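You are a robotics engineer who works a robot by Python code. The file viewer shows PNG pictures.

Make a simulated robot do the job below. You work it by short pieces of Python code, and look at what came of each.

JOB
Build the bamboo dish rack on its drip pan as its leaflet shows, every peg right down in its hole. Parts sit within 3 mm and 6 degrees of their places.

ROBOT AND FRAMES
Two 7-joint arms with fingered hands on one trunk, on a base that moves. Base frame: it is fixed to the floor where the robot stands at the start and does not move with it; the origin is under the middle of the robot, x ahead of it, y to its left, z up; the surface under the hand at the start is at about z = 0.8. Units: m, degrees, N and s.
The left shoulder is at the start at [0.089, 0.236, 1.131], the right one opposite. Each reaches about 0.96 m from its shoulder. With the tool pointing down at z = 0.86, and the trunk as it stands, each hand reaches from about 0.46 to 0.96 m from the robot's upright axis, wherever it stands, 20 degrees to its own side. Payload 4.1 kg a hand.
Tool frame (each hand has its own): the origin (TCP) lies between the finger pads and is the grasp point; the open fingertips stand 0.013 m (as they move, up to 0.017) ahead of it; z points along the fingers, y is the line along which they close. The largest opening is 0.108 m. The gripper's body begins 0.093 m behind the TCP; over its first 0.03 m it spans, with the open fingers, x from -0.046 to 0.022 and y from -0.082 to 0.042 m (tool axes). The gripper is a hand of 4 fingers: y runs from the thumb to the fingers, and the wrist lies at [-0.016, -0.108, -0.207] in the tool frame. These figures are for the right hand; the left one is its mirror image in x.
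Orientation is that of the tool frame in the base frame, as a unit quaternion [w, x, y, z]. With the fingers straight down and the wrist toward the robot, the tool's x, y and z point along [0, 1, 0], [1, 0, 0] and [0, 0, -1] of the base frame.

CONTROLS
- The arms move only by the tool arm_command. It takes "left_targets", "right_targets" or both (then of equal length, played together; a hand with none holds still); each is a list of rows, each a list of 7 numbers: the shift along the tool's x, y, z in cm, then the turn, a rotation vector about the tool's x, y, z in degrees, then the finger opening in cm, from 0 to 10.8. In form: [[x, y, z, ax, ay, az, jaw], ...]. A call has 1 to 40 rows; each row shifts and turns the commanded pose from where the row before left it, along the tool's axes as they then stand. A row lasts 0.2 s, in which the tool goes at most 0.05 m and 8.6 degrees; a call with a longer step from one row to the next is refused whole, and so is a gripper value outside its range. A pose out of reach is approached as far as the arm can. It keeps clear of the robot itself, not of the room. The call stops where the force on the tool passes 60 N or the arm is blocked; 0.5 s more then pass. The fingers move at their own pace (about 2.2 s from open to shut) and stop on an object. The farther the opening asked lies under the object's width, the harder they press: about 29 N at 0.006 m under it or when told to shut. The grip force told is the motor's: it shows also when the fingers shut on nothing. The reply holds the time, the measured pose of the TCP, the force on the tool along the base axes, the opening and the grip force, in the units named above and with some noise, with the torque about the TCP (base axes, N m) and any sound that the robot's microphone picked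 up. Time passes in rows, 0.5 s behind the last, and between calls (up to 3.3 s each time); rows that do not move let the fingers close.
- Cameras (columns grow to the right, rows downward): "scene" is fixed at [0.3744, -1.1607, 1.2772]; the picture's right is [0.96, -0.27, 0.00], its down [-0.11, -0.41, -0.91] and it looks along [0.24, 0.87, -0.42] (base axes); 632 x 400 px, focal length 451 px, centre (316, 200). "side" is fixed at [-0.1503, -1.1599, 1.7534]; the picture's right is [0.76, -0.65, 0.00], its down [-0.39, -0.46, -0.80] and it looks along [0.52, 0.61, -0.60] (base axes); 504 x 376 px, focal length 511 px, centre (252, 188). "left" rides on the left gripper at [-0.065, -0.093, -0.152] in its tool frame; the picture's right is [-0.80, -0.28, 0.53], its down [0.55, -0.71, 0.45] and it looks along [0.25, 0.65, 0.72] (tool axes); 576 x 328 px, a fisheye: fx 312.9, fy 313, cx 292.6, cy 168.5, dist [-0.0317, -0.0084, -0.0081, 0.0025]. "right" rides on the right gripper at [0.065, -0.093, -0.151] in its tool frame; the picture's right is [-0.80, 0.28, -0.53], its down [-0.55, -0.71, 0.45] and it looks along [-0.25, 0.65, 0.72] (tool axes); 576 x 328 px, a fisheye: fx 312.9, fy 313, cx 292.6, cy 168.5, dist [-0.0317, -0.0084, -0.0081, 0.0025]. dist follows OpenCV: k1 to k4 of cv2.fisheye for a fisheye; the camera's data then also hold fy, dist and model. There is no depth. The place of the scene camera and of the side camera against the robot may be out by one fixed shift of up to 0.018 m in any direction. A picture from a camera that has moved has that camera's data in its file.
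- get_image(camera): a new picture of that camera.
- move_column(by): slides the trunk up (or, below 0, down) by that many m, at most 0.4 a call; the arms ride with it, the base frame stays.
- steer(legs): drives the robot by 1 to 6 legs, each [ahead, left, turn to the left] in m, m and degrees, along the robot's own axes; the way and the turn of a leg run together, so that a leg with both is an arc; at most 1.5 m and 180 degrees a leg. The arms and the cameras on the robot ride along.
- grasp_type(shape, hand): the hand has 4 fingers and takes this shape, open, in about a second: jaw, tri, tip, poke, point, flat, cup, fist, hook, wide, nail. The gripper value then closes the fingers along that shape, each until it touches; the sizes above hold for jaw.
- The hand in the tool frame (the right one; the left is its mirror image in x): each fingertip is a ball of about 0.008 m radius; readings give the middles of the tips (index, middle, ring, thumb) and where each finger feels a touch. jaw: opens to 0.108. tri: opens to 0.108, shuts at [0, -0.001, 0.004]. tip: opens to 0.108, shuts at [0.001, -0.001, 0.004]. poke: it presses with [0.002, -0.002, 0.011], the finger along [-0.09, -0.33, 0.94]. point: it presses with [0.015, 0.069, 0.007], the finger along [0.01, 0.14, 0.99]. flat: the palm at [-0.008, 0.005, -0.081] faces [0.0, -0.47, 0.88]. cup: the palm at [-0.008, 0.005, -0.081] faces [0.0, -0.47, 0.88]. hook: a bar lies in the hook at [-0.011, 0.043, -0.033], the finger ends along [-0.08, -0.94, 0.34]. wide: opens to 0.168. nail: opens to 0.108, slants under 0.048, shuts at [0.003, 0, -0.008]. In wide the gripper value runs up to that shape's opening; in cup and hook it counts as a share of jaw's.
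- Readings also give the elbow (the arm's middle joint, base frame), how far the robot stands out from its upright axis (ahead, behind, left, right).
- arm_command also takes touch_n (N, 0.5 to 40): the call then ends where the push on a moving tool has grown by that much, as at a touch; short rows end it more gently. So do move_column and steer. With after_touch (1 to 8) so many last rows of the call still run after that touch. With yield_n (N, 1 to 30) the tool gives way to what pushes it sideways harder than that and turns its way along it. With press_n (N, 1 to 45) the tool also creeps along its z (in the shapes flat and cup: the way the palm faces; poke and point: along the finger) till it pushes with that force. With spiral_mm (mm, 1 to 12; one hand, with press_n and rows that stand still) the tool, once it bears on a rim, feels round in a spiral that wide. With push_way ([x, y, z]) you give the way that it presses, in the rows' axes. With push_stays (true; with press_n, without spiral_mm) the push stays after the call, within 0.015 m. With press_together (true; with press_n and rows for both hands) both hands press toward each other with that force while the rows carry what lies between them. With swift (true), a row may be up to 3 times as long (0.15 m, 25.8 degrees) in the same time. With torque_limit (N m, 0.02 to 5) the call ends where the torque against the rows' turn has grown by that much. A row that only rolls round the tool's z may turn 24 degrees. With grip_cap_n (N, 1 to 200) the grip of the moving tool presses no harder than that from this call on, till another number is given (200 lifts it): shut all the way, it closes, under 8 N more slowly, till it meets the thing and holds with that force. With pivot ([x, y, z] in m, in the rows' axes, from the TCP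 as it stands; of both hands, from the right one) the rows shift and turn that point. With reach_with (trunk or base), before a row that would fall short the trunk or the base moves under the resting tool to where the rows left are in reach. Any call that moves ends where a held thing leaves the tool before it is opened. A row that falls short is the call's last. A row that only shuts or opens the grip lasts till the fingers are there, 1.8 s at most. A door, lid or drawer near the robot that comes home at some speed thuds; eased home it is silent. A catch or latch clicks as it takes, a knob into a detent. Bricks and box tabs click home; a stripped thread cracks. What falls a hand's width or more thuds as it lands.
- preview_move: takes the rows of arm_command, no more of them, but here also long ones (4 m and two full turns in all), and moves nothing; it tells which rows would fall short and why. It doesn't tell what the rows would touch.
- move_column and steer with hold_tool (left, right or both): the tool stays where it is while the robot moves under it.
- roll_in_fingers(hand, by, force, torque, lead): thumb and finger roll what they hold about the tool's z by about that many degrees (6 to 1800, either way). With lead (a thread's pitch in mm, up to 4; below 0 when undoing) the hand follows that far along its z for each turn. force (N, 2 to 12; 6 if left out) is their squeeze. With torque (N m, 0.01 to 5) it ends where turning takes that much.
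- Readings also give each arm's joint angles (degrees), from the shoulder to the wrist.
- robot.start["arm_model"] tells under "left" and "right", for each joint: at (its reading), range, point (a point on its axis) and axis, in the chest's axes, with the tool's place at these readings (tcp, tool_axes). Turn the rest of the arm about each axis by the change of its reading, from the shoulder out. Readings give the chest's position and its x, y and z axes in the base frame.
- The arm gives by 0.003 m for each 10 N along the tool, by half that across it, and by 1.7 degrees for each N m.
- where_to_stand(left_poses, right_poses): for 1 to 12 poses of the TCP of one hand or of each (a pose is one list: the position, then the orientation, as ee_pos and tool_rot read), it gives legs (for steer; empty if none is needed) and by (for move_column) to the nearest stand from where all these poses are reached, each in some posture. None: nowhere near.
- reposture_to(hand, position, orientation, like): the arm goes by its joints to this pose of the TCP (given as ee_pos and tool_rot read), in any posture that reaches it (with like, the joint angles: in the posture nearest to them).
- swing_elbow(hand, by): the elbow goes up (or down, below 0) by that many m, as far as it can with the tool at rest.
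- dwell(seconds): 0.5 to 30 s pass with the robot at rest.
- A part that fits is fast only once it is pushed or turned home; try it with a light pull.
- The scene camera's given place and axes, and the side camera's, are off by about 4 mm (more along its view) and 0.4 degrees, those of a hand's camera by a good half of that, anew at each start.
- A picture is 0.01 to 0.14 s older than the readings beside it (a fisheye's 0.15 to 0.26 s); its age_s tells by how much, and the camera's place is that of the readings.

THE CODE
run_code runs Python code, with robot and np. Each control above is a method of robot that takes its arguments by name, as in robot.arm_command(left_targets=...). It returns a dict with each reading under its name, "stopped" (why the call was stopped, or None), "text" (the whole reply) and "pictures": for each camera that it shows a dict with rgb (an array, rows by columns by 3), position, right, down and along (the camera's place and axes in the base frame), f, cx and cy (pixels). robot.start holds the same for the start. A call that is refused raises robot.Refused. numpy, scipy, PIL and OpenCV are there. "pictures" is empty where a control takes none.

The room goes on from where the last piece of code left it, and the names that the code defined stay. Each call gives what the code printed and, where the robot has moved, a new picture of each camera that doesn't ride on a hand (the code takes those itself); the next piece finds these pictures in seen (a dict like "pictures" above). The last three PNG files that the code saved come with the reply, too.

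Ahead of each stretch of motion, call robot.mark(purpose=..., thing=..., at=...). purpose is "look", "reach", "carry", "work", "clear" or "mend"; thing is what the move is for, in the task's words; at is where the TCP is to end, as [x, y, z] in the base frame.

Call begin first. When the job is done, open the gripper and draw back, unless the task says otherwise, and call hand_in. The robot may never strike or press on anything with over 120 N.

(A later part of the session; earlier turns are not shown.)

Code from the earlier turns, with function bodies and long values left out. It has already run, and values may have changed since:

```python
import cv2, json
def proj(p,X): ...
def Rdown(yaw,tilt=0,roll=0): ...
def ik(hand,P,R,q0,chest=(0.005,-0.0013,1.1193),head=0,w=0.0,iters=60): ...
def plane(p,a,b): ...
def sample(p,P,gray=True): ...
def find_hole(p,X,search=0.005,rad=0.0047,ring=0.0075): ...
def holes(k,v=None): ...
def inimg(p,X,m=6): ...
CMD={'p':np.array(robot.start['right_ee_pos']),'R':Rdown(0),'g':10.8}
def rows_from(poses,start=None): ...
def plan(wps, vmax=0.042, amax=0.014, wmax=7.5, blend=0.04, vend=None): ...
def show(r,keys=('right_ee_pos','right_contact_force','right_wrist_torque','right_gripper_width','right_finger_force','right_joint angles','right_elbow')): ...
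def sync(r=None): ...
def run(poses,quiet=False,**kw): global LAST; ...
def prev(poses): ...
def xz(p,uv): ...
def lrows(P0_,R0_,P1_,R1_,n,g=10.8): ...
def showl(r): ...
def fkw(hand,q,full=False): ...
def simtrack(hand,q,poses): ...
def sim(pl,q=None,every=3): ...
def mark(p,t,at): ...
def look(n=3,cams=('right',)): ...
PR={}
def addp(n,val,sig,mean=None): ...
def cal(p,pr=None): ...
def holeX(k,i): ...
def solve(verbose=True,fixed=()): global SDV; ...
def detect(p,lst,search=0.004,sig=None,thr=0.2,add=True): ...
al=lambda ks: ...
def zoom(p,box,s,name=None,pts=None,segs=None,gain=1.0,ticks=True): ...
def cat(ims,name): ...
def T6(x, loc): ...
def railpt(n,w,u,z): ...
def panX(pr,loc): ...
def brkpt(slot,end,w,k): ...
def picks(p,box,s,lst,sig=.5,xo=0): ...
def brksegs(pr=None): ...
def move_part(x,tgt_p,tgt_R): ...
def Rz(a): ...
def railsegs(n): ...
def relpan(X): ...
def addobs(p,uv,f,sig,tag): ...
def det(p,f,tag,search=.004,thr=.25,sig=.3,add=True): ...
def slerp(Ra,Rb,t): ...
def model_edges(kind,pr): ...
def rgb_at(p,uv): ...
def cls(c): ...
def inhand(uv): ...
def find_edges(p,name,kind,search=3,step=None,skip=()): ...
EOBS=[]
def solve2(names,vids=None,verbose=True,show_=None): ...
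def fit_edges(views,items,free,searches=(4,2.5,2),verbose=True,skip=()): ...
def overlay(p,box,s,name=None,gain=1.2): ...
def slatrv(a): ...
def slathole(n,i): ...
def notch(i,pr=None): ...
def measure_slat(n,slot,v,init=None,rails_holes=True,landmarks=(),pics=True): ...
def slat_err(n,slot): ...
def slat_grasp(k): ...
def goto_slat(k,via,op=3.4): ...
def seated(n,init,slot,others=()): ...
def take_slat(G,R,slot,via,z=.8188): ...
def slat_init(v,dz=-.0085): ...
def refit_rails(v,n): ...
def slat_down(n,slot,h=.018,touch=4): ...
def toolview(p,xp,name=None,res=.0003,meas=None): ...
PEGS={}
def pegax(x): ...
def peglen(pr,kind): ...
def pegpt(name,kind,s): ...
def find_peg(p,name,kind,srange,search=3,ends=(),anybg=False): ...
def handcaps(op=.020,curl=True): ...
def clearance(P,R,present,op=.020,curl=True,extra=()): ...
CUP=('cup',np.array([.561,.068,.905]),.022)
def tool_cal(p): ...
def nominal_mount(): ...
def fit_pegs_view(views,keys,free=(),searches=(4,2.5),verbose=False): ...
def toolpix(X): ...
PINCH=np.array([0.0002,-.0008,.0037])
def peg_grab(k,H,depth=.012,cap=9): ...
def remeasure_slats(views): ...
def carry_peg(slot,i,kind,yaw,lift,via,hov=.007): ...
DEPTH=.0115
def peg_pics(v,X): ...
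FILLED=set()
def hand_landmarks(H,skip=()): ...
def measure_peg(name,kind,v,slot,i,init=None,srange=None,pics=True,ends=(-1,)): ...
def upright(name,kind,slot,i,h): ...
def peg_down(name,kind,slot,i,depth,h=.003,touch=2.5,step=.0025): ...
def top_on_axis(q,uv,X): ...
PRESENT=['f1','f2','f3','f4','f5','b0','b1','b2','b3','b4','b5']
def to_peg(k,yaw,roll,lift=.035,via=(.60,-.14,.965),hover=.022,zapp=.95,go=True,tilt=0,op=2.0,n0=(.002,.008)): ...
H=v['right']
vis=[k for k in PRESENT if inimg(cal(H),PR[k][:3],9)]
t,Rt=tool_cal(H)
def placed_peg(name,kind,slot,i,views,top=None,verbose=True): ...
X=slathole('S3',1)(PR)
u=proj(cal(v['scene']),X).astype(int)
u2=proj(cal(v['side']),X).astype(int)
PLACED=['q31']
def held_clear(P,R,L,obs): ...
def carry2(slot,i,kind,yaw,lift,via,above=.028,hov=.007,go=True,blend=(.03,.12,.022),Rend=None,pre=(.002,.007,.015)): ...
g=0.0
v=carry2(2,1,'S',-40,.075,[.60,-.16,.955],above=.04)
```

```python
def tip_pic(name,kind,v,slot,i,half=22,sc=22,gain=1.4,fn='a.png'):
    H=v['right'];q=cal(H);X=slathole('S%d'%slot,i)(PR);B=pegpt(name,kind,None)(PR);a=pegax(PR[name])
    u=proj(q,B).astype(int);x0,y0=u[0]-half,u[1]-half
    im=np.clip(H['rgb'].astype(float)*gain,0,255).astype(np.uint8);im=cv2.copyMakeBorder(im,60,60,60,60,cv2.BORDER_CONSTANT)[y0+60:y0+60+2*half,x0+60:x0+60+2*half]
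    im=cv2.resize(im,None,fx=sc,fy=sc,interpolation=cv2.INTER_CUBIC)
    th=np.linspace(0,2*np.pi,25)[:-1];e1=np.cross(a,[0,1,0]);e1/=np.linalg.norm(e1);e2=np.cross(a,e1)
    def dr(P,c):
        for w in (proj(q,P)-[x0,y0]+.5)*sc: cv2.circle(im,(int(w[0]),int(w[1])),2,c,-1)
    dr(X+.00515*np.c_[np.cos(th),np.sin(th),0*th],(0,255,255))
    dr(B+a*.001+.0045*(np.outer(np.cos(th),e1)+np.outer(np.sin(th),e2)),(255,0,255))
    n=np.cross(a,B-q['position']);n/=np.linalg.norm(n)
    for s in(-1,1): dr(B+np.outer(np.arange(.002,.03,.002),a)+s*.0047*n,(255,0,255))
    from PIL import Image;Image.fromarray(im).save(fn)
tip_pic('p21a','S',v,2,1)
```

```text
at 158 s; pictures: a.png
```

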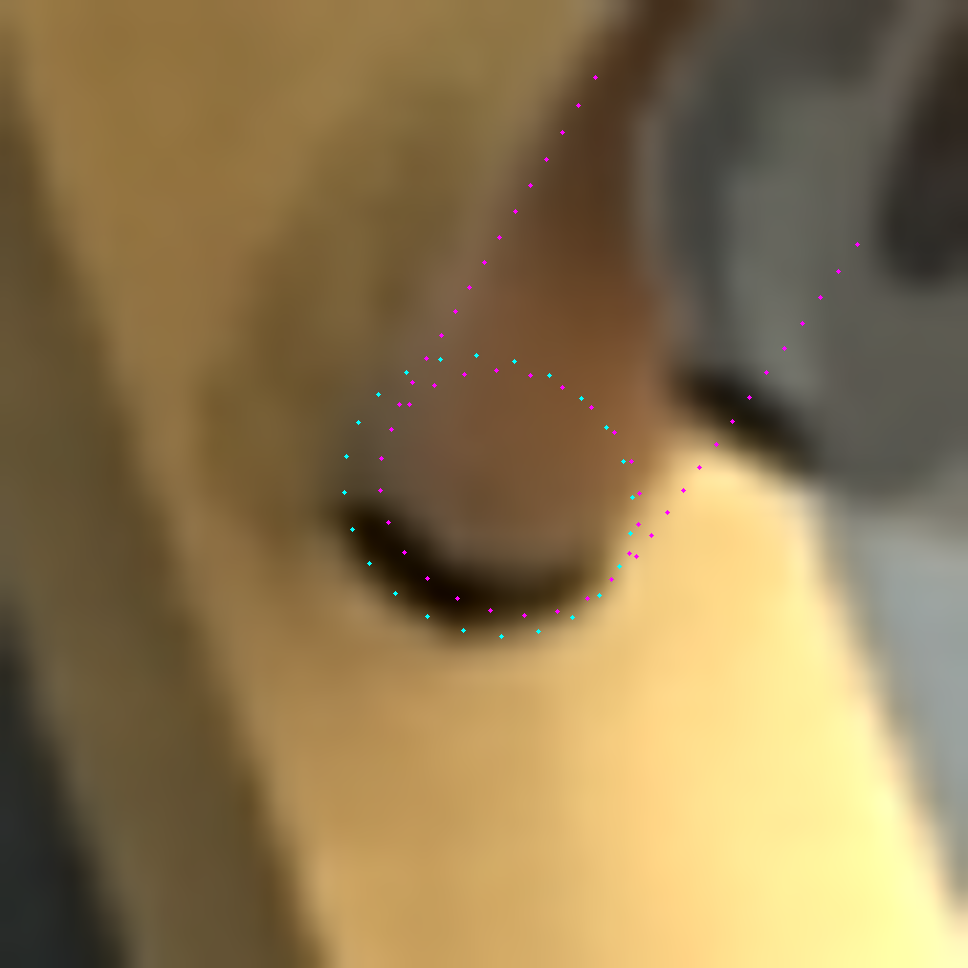

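```python
TP={}
def tip_pic(name,kind,v,slot,i,half=22,sc=22,gain=1.4,fn='a.png',keep=False):
    H=v['right'];q=cal(H);X=slathole('S%d'%slot,i)(PR);B=pegpt(name,kind,None)(PR);a=pegax(PR[name])
    if not keep:
        u=proj(q,B).astype(int);TP.update(o=np.array([u[0]-half,u[1]-half]),sc=sc)
    x0,y0=TP['o']
    im=np.clip(H['rgb'].astype(float)*gain,0,255).astype(np.uint8);im=cv2.copyMakeBorder(im,60,60,60,60,cv2.BORDER_CONSTANT)[y0+60:y0+60+2*half,x0+60:x0+60+2*half]
    im=cv2.resize(im,None,fx=sc,fy=sc,interpolation=cv2.INTER_CUBIC)
    th=np.linspace(0,2*np.pi,25)[:-1];e1=np.cross(a,[0,1,0]);e1/=np.linalg.norm(e1);e2=np.cross(a,e1)
    def dr(P,c):
        for w in (proj(q,P)-[x0,y0]+.5)*sc: cv2.circle(im,(int(w[0]),int(w[1])),2,c,-1)
    dr(X+.00515*np.c_[np.cos(th),np.sin(th),0*th],(0,255,255))
    dr(B+a*.001+.0045*(np.outer(np.cos(th),e1)+np.outer(np.sin(th),e2)),(255,0,255))
    n=np.cross(a,B-q['position']);n/=np.linalg.norm(n)
    for s in(-1,1): dr(B+np.outer(np.arange(.002,.04,.002),a)+s*.0045*n,(255,0,255))
    from PIL import Image;Image.fromarray(im).save(fn)
    print('   tip centre in picture',np.round((proj(q,B+a*.001)-TP['o']+.5)*sc),'hole',np.round((proj(q,X)-TP['o']+.5)*sc))
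def man_tip(name,kind,v,slot,i,w,sig=.5,infl=2.0):
    H=v['right'];L=peglen(PR,kind)
    addobs(H,np.array(w)/TP['sc']-.5+TP['o'],pegpt(name,kind,L-.001),sig,(name,'tip'))
    for o in EOBS:
        if o['tag']==name and o['vid']==H['id'] and not o.get('infl'): o['sig']=o['sig']*infl;o['infl']=True
    solve2([name],[p['id'] for p in v.values()],True,show_=[name])
    B=pegpt(name,kind,None)(PR);X=slathole('S%d'%slot,i)(PR);print('   tip-hole mm',np.round((B-X)*1000,1),'lean',np.round(PR[name][3:],1))
    t,Rt=tool_cal(H);a=pegax(PR[name]);s=(PR[name][:3]-(t+Rt@PINCH))@a;print('   peg in tool frame mm',np.round(Rt.T@(PR[name][:3]-a*s-t)*1000,1),'above pinch',round(s*1000,1),'axis',np.round(Rt.T@a,3))
    tip_pic(name,kind,v,slot,i,keep=True)
tip_pic('p21a','S',v,2,1)
man_tip('p21a','S',v,2,1,(497,448))
```

```text
tip centre in picture [510. 492.] hole [489. 495.]
chi2 28.5 n 39
   p21a [ 0.4757 -0.4295  0.9078  2.9657 -0.2156] +- [0.0005 0.0006 0.0007 0.6718 0.7709]
   tip-hole mm [-0.7  1.5  5.1] lean [ 3.  -0.2]
   peg in tool frame mm [3.6 0.1 4.6] above pinch 12.0 axis [ 0.24   0.041 -0.97 ]
   tip centre in picture [501. 466.] hole [488. 492.]
at 158 s; pictures: a.png
```

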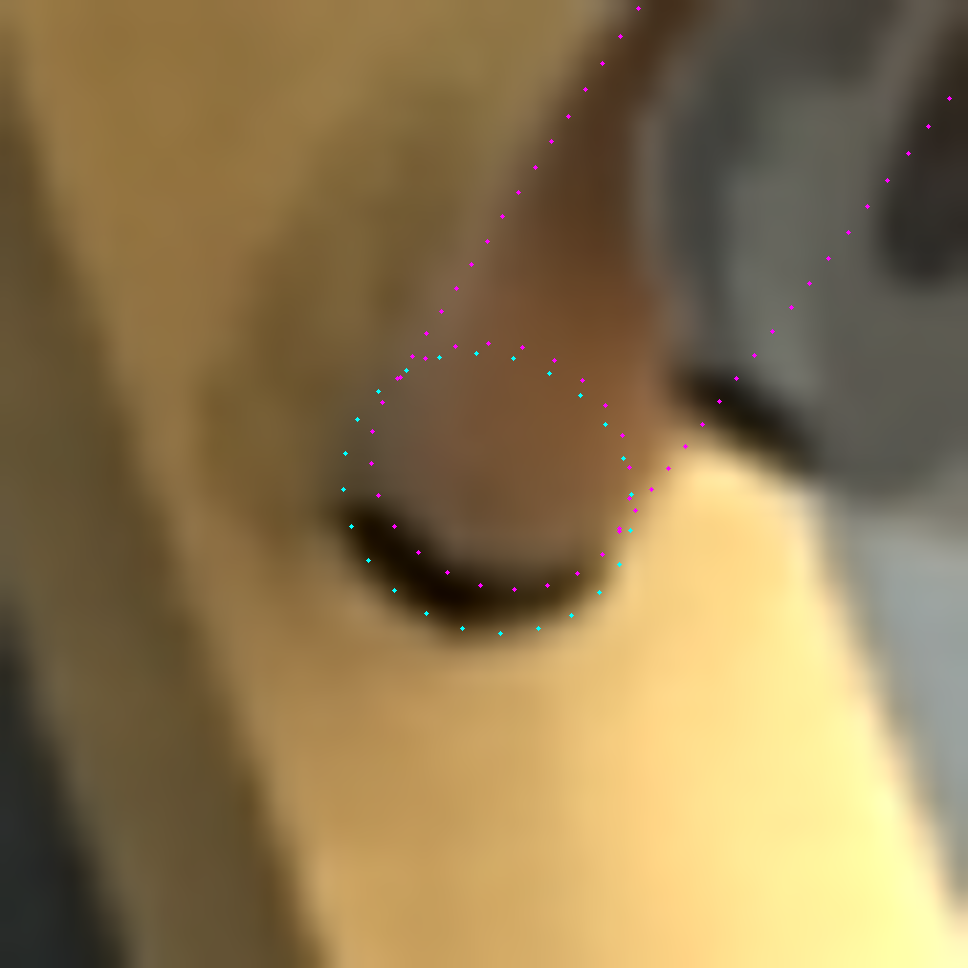

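```python
d=peg_down('p21a','S',2,1,.0185)
v=look(4,('right','scene','side'));X=slathole('S2',1)(PR);peg_pics(v,X)
```

```text
t 162.0 stopped: None | ee_pos=[0.4693, -0.4332, 0.879] contact_force=[0.6, -0.3, 0.2] wrist_torque=[-0.02, -0.01, -0.02] gripper_width=0.0024 finger_force=8.8 joint angles=[93.3, 107.1, -108.7, 132.1, -132.8, 55.0, -73.2] elbow=[0.1249, -0.6001, 1.2413]
    ["right joints allow a turn about the tool's z of: [290.0, -40.0]", 'stops so far: 1, the hardest at 78 N']
    err mm [-1.9  0.2 -0.7] deg [0.03 0.03 0.09]
   tip below the slat top by mm 15.3 [0.0008, 0.0088, 0.0057] [0.0007, -0.0102, 0.0026]
at 162 s; pictures: scene, side, a.png, b.png
```

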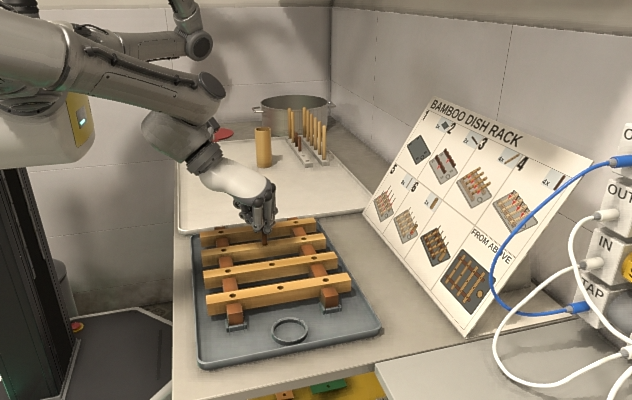

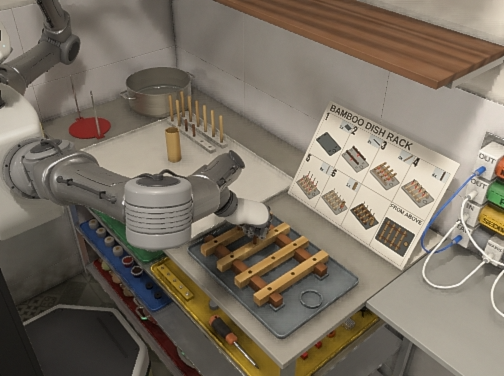

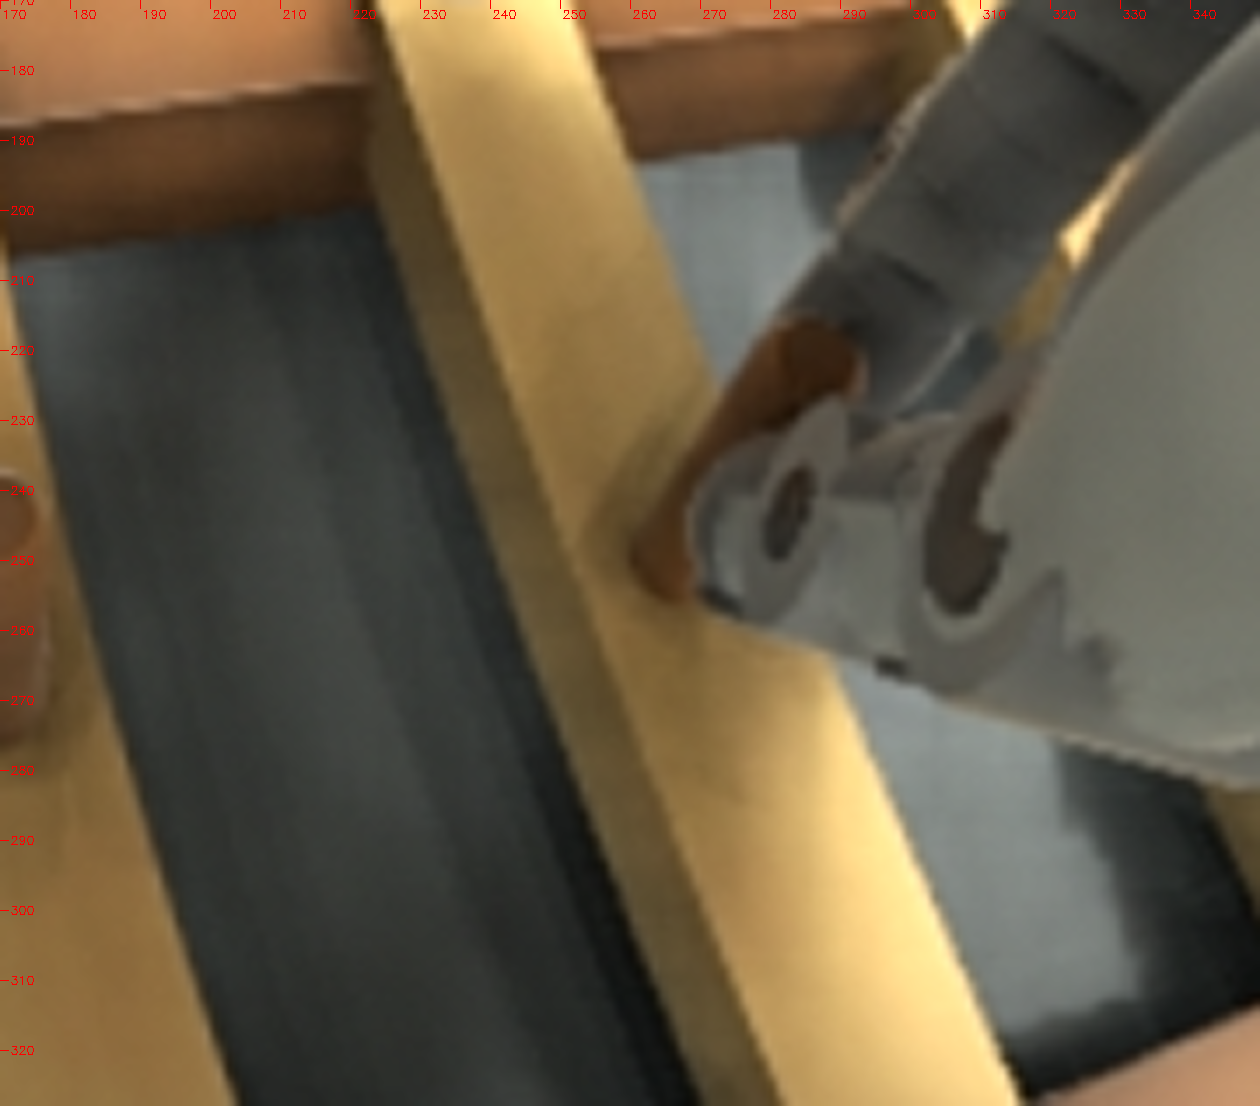

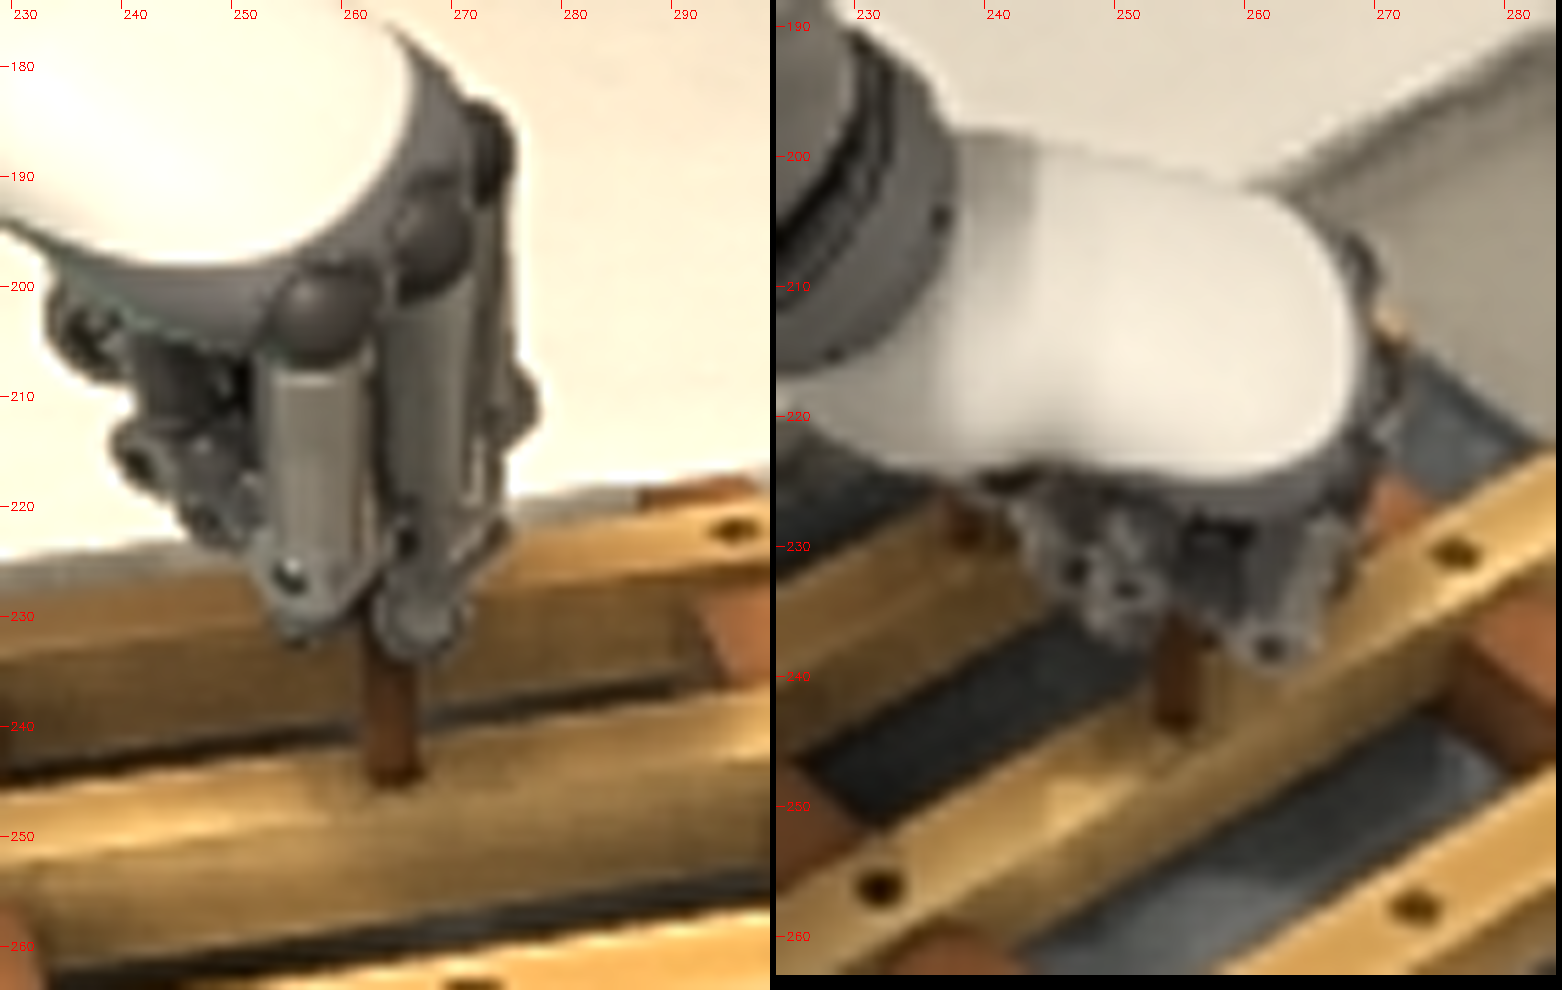

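```python
def add_placed(slot,i,kind,depth):
    X=slathole('S%d'%slot,i)(PR);n='q%d%d'%(slot,i)
    addp(n,np.r_[X[:2],X[2]+peglen(PR,kind)-depth,0,0],[.001,.001,.006,1.5,1.5]);PEGS[n]=(0,0,kind);FILLED.add((slot,i))
    if n not in PLACED: PLACED.append(n)
def release(dz,op=2.0):
    p=CMD['p']-[0,0,dz];R=CMD['R']
    if dz>0:
        mark('work','peg down into its hole',p);r=run([(p,R,g),(p,R,g)],quiet=True);print('   force at the bottom',r['right_contact_force'],r['right_ee_pos'])
    mark('clear','peg in its hole',p);r=run([(p,R,op)],quiet=True);print('   open',r['right_gripper_width'],r['right_contact_force'],r.get('right_touch'),r['stopped'])
def to_peg(k,yaw,roll,lift=.05,via=(.60,-.14,.965),hover=.022,zapp=.95,go=True,tilt=0,op=2.0,n0=(.003,.011),blend=(.025,.12,.035)):
    R=Rdown(yaw,tilt,roll);p0=CMD['p'].copy();R0=CMD['R'];g0=CMD['g']
    tg=PR[k][:3]+[0,0,hover]-R@PINCH
    a=[(p0+[0,0,dz],R0,g0) for dz in n0]
    sv=dict(CMD);CMD['p']=a[-1][0]
    top=np.r_[tg[:2],max(zapp,tg[2]+.02)]
    vias=[via] if np.ndim(via)==1 else via
    pl=a+plan([(p0+[0,0,lift],R0,g0)]+[(w,slerp(R0,R,(j+1.1)/(len(vias)+1)),op) for j,w in enumerate(vias)]+[(top,R,op),(tg,R,op)],blend=[blend[0]]+[blend[1]]*len(vias)+[blend[2]],vmax=.046,amax=.013);CMD.update(sv)
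    fine=[(a_[0]+(b_[0]-a_[0])*t,a_[1]) for a_,b_ in zip(pl[:-1],pl[1:]) for t in(.25,.5,.75,1)]
    cl=min((clearance(P,Rr,PRESENT+(PLACED if np.linalg.norm((P-p0)[:2])>.002 else PLACED[:-1]),extra=[CUP]) for P,Rr in fine[:-10]),key=lambda t:t[0]);print('rows',len(pl),'min clearance on the way',round(cl[0]*1000,1),cl[1],'at grip',clearance(tg-[0,0,hover+.012],R,[x for x in PRESENT if x!=k],extra=[CUP]))
    o=prev(pl)
    if 'every row is in reach' not in o['text']: print(o['text']);sim(pl);return None
    if not go or cl[0]<.005: return pl
    mark('reach',('short dark' if PEGS[k][2]=='S' else 'long light')+' peg in its holder',tg);r=run(pl+[pl[-1]]*3)
    return look(4,('right','scene','side'))
def lock(v):
    H=v['right'];vis=[k for k in PRESENT if inimg(cal(H),PR[k][:3],9) or inimg(cal(H),PR[k][:3]-[0,0,.04],9)];print(vis)
    fit_pegs_view([H],vis,verbose=True)
    t,Rt=tool_cal(H);print('tool by camera - measured mm',np.round((t-H['meas'][0])*1000,1),'cmd',np.round((t-CMD['p'])*1000,1))
    overlay(H,(100,60,500,328),3,'a.png',gain=1.2);return H
release(.0025);add_placed(2,1,'S',.019)
v=to_peg('f2',-60,12)
if isinstance(v,dict): H=lock(v)
```

```text
force at the bottom [-0.3, -0.4, 1.0] [0.4706, -0.4327, 0.8759]
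   open 0.02 [-0.6, 0.0, -0.5] None None
rows 21 min clearance on the way 19.2 q21 at grip (np.float64(0.011823422308418593), 'b1')
21 rows: every row is in reach
right fingertips at the last pose, as now bent (base frame): [[0.689, 0.12, 0.885], [0.66, 0.128, 0.941], [0.641, 0.123, 0.943], [0.669, 0.152, 0.887]]
t 170.1 stopped: None | ee_pos=[0.6791, 0.1357, 0.8899] contact_force=[-0.1, -0.1, 0.2] wrist_torque=[-0.01, -0.01, 0.02] gripper_width=0.0201 finger_force=0.0 joint angles=[103.9, 4.5, -94.0, 51.3, -103.9, 90.7, -48.7] elbow=[0.4484, -0.0931, 1.1907]
    ["right joints allow a turn about the tool's z of: [40.0, -100.0]", 'stops so far: 1, the hardest at 78 N']
    err mm [ 0.  -0.1 -1.1] deg [0.32 0.07 0.12]
['f2', 'f3', 'f4', 'b0', 'b1', 'b2', 'b3', 'b4', 'b5']
chi2 135.5 n 221
   v110 [ 0.0002 -0.0002  0.0011  0.0501  0.0374  0.0345] +- [0.0002 0.0002 0.0002 0.0634 0.053  0.0484]
chi2 127.8 n 218
   v110 [ 0.0001 -0.0001  0.0011  0.0489  0.0131  0.0422] +- [0.0002 0.0002 0.0002 0.0634 0.0537 0.0495]
tool by camera - measured mm [ 0.3 -0.8 -0.7] cmd [ 0.3 -0.9 -1.8]
at 170 s; pictures: scene, side, a.png
```

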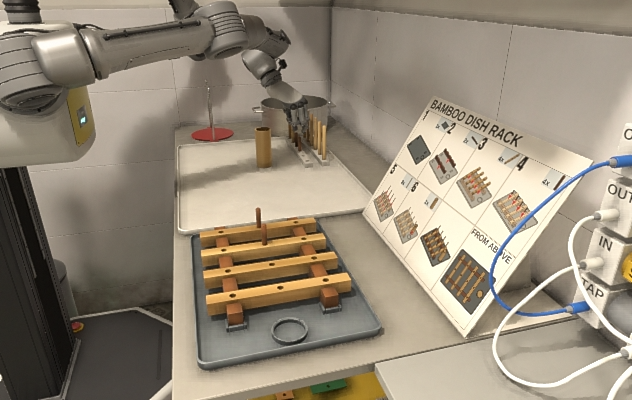

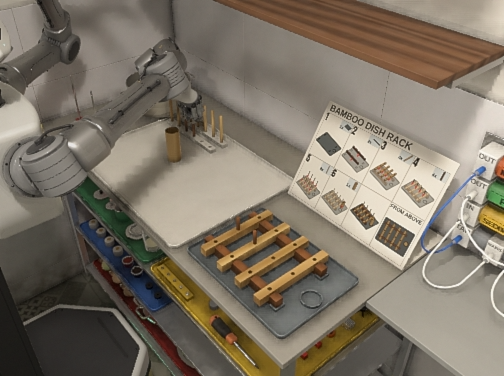

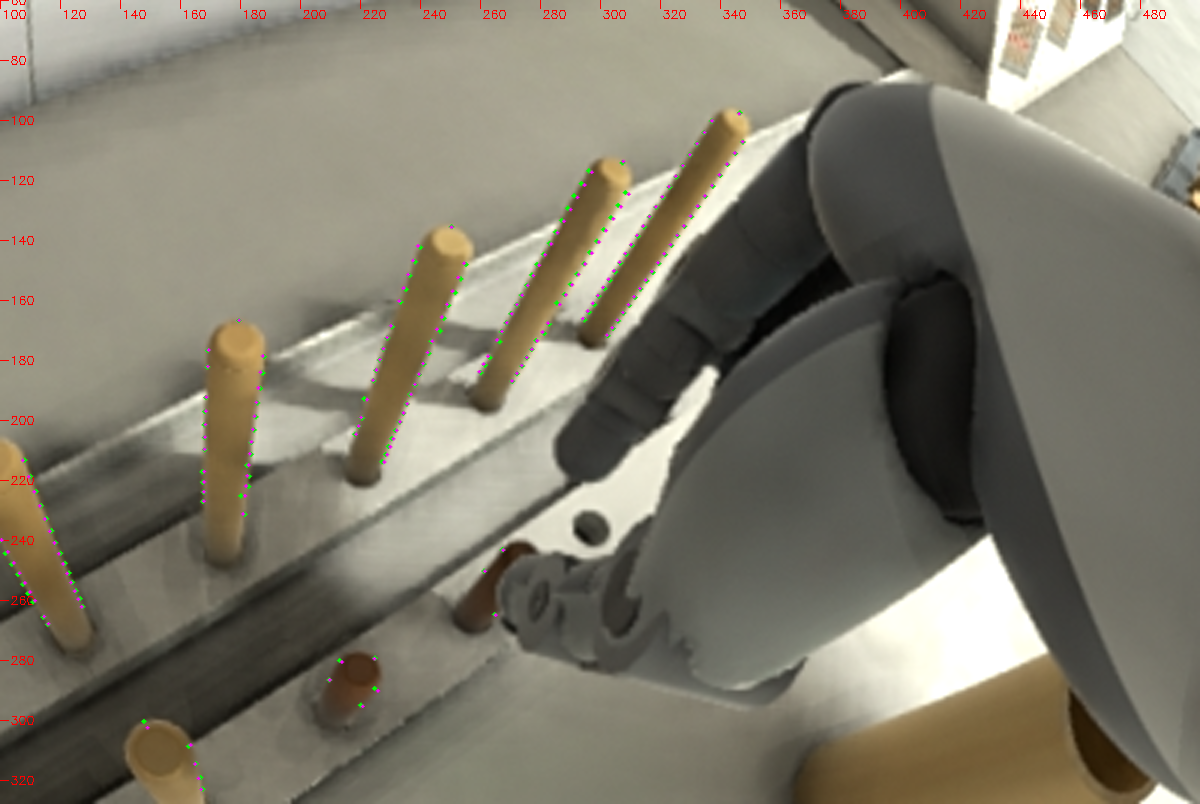

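```python
print('placed',np.round(placed_peg('q21','S',2,1,[v['scene'],v['side']],verbose=False),4))
r=peg_grab('f2',H);g=0.0;PRESENT.remove('f2')
v=carry2(1,1,'S',-40,.075,[.61,-.18,.96],above=.045)
if isinstance(v,dict): measure_peg('p11a','S',v,1,1);tip_pic('p11a','S',v,1,1)
```

```text
placed [ 0.4733 -0.4308  0.8838  0.      0.    ]
move [ -0.2   0.9 -32.2]
t 172.7 stopped: None | ee_pos=[0.6796, 0.1372, 0.8582] contact_force=[-0.2, -0.2, 0.1] wrist_torque=[-0.03, 0.0, -0.01] gripper_width=0.0055 finger_force=8.9 joint angles=[101.4, 2.8, -95.4, 49.9, -105.1, 88.9, -47.7] elbow=[0.448, -0.0884, 1.1706]
    ["right joints allow a turn about the tool's z of: [40.0, -110.0]", 'stops so far: 1, the hardest at 78 N']
    err mm [ 0.7  0.6 -0.6] deg [0.32 0.07 0.12]
[[0.0009, 0.0083, 0.0035], [-0.0102, -0.003, -0.0538], [-0.0269, -0.0078, -0.0625], [0.0, -0.0132, 0.0024]] [[0.0022, 0.0024, 0.0058], None, None, [0.003, -0.0067, 0.0029]]
rows 24 peg clearance 22.5 q21 hand 15.2 b1 hand at bottom (np.float64(0.0468920612126172), 'q21')
24 rows: every row is in reach
right fingertips at the last pose, as now bent (base frame): [[0.481, -0.506, 0.896], [0.457, -0.516, 0.95], [0.442, -0.527, 0.955], [0.464, -0.493, 0.897]]
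t 179.3 stopped: None | ee_pos=[0.4749, -0.5023, 0.8983] contact_force=[0.1, 0.7, 0.0] wrist_torque=[-0.03, -0.04, 0.0] gripper_width=0.0068 finger_force=4.0 joint angles=[97.2, 114.1, -111.7, 120.9, -118.6, 48.3, -95.7] elbow=[0.0756, -0.6026, 1.2404]
    ["right joints allow a turn about the tool's z of: [310.0, -20.0]", 'stops so far: 1, the hardest at 78 N']
    err mm [ 0.9 -0.1 -3.7] deg [-0.09  0.2  -0.31]
[[0.0009, 0.0083, 0.0035], [-0.0089, -0.0027, -0.0601], [-0.0264, -0.0059, -0.068], [0.0, -0.0132, 0.0024]] [[0.002, 0.003, 0.0039], None, None, [0.0014, -0.0066, 0.0027]]
chi2 28.3 n 39
   p11a [ 0.4754 -0.5002  0.9067  1.2104 -0.1683] +- [0.0005 0.0007 0.0013 0.6351 0.9641]
   landmarks 4 edges [('right', 9), ('scene', 14), ('side', 8)] tip-hole mm [0.1 0.9 3.8] lean [ 1.2 -0.2] resid view [ 1.  -0.2 -0.5]
   tip centre in picture [519. 501.] hole [506. 541.]
at 179 s; pictures: scene, side, b.png, a.png
```

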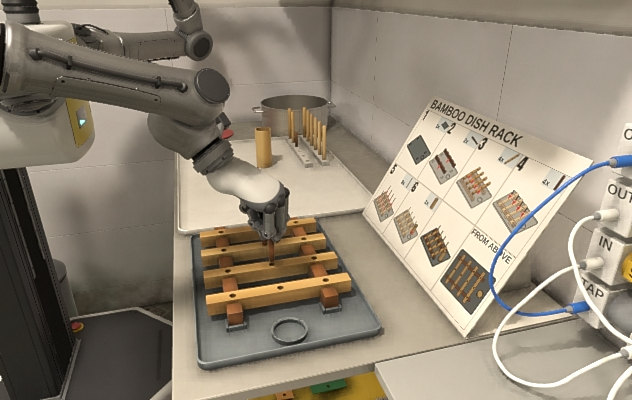

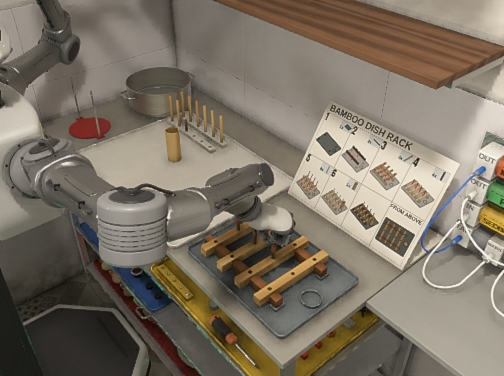

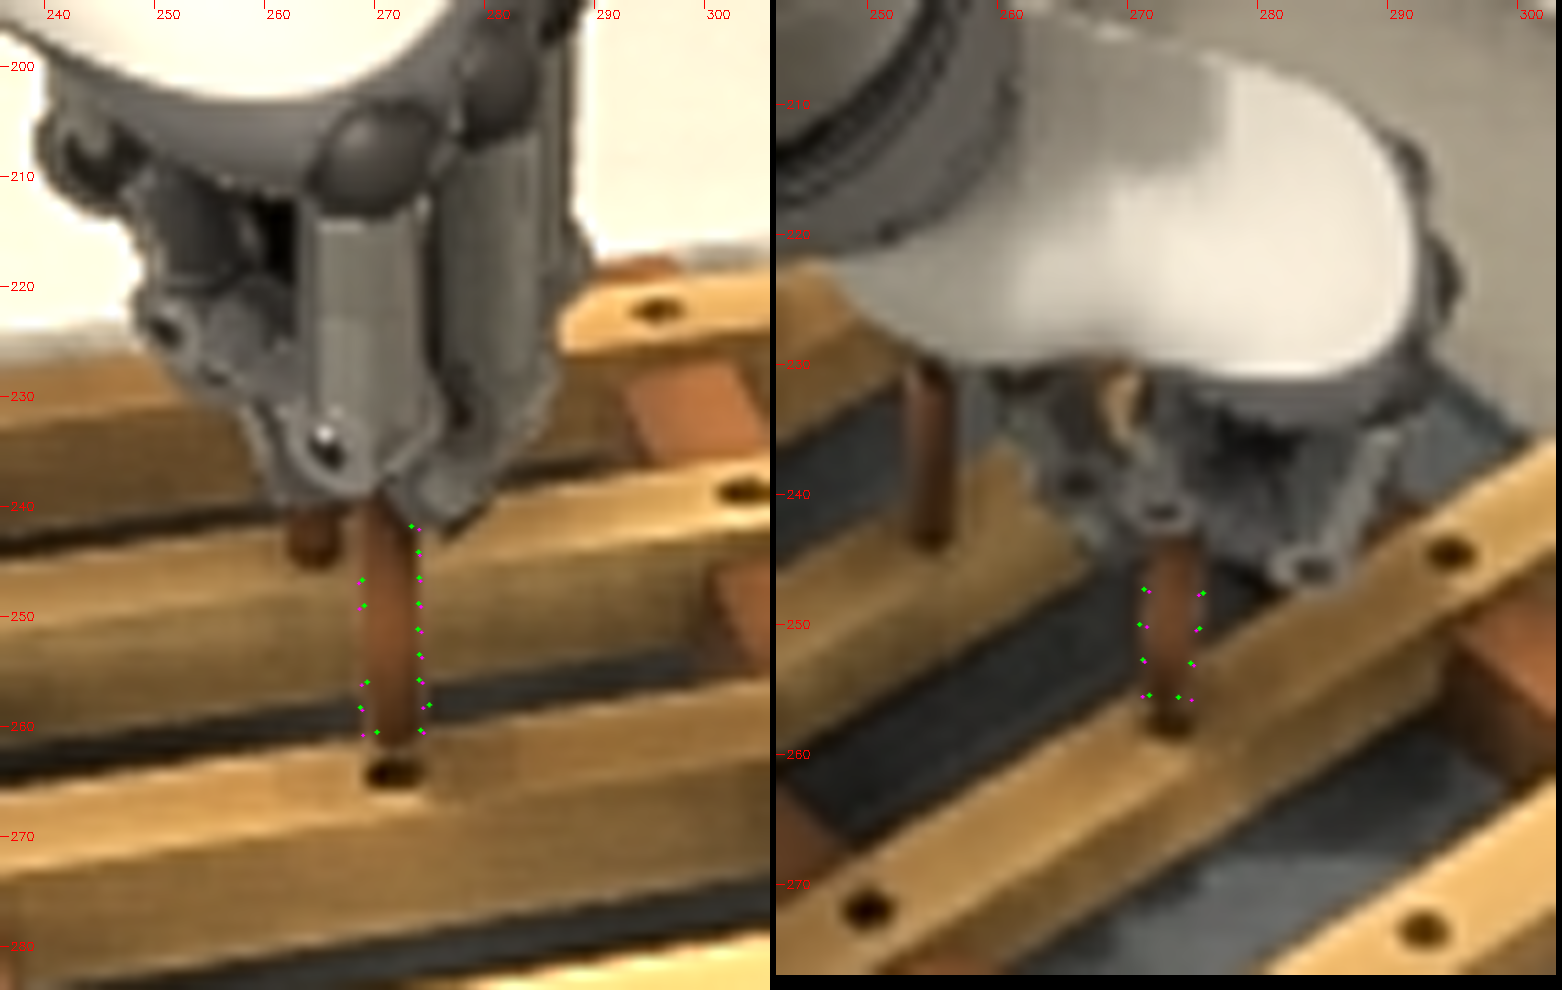

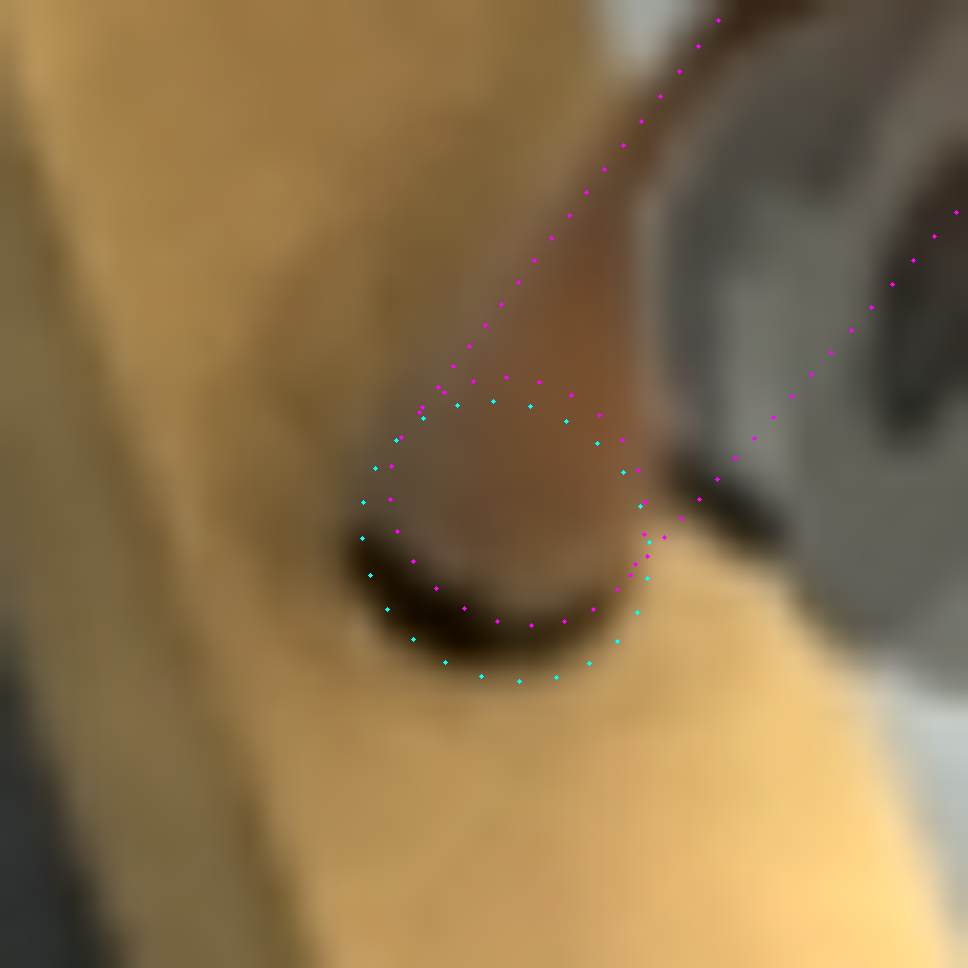

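```python
d=peg_down('p11a','S',1,1,.0195)
v=look(4,('right','scene','side'));X=slathole('S1',1)(PR);peg_pics(v,X)
```

```text
t 182.4 stopped: None | ee_pos=[0.4731, -0.5041, 0.8797] contact_force=[0.0, 0.0, 0.7] wrist_torque=[0.01, -0.01, 0.0] gripper_width=0.0068 finger_force=3.8 joint angles=[95.0, 113.1, -113.0, 121.9, -124.5, 45.7, -90.0] elbow=[0.0813, -0.5995, 1.2368]
    ["right joints allow a turn about the tool's z of: [360.0, -20.0]", 'stops so far: 1, the hardest at 78 N']
    err mm [ 0.4 -1.1 -1.4] deg [-0.15  0.03 -0.39]
   tip below the slat top by mm 14.8 [0.0009, 0.0083, 0.0035] [0.0, -0.0132, 0.0024]
at 182 s; pictures: scene, side, a.png, b.png
```

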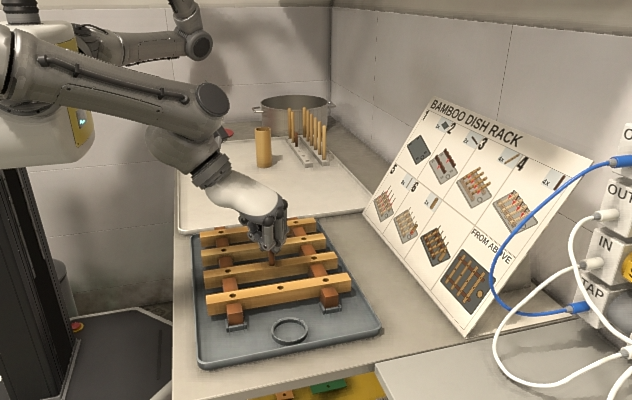

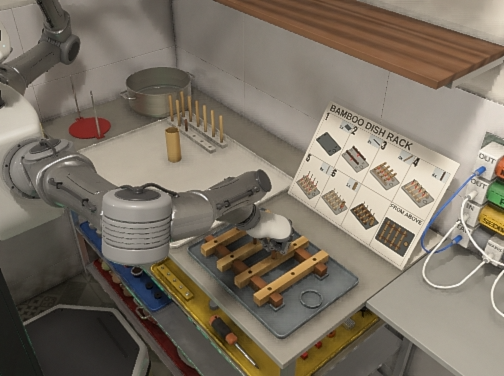

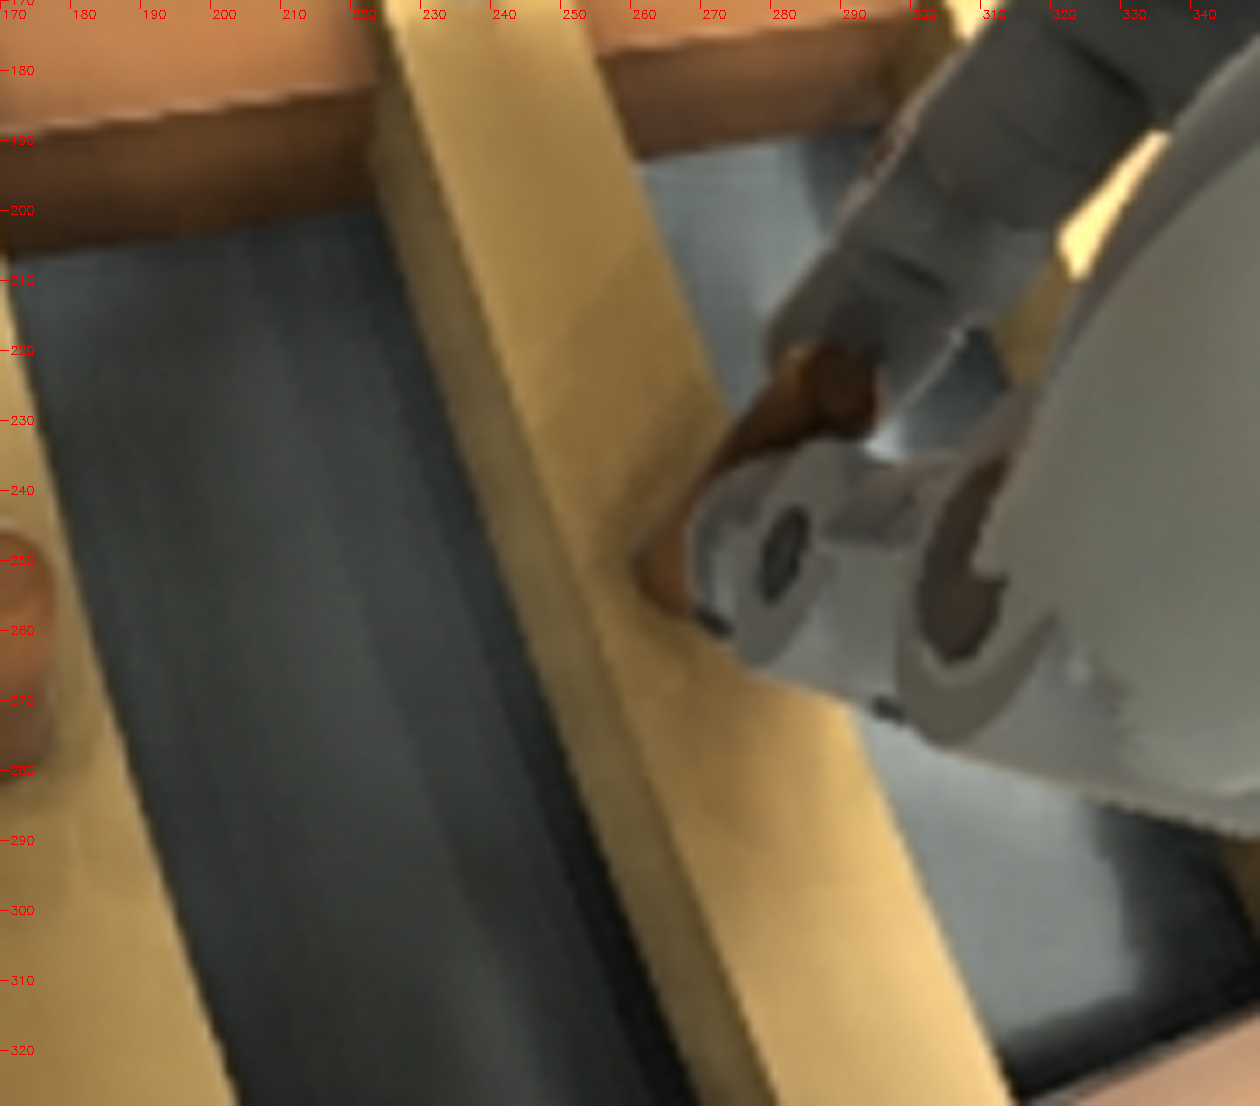

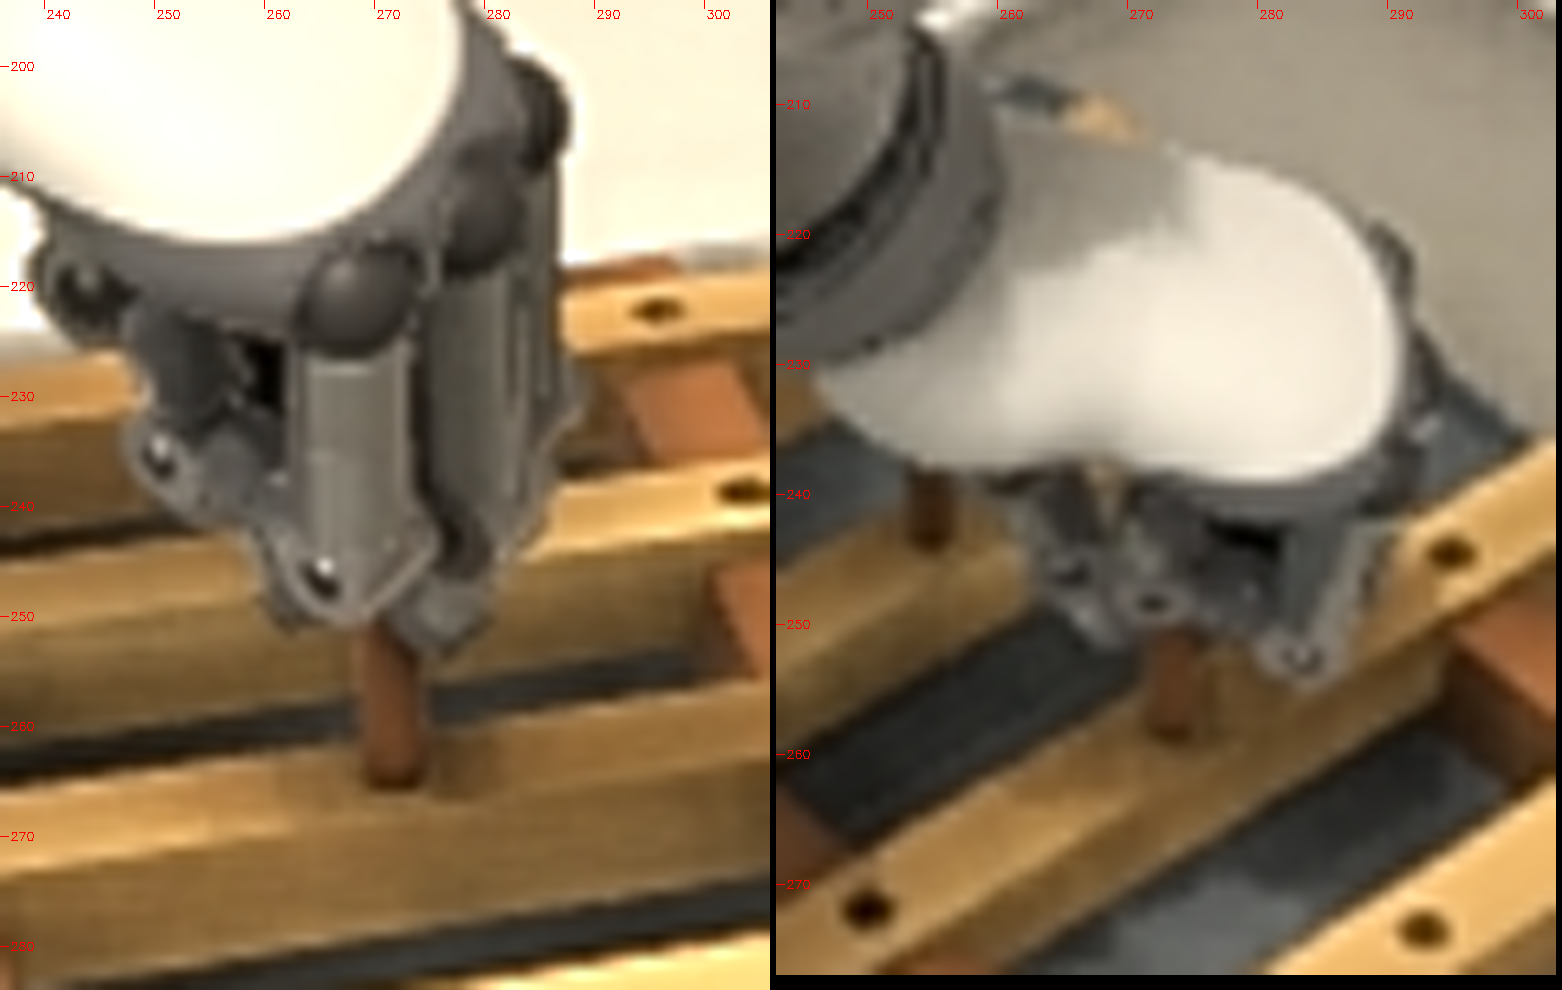

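```python
release(.0038);add_placed(1,1,'S',.019)
for yaw in(-50,-55,-60,-65,-70,-75):
    print(yaw,[(roll,round(float(c[0])*1000,1),c[1]) for roll in(8,12,15,18) for c in [min((clearance(PR['f3'][:3]+[0,0,dz]-Rdown(yaw,0,roll)@PINCH,Rdown(yaw,0,roll),[x for x in PRESENT if x!='f3'],extra=[CUP]) for dz in(-.012,0,.02)),key=lambda t:t[0])]])
```

```text
force at the bottom [-0.6, -0.4, 1.8] [0.4734, -0.5035, 0.8765]
   open 0.0197 [0.7, -1.0, 0.5] None None
-50 [(8, 8.1, 'b2'), (12, 9.1, 'b2'), (15, 10.0, 'b2'), (18, 11.0, 'b2')]
-55 [(8, 9.4, 'b2'), (12, 11.0, 'b2'), (15, 12.2, 'b2'), (18, 13.6, 'b2')]
-60 [(8, 11.5, 'b2'), (12, 13.5, 'b2'), (15, 15.1, 'b2'), (18, 16.7, 'b2')]
-65 [(8, 10.0, 'f4'), (12, 12.7, 'f4'), (15, 13.8, 'f4'), (18, 14.9, 'f4')]
-70 [(8, 6.6, 'f4'), (12, 10.3, 'f4'), (15, 11.4, 'f4'), (18, 12.4, 'f4')]
-75 [(8, 3.2, 'f4'), (12, 7.2, 'f4'), (15, 9.1, 'f4'), (18, 10.0, 'f4')]
at 185 s; pictures: scene, side
```

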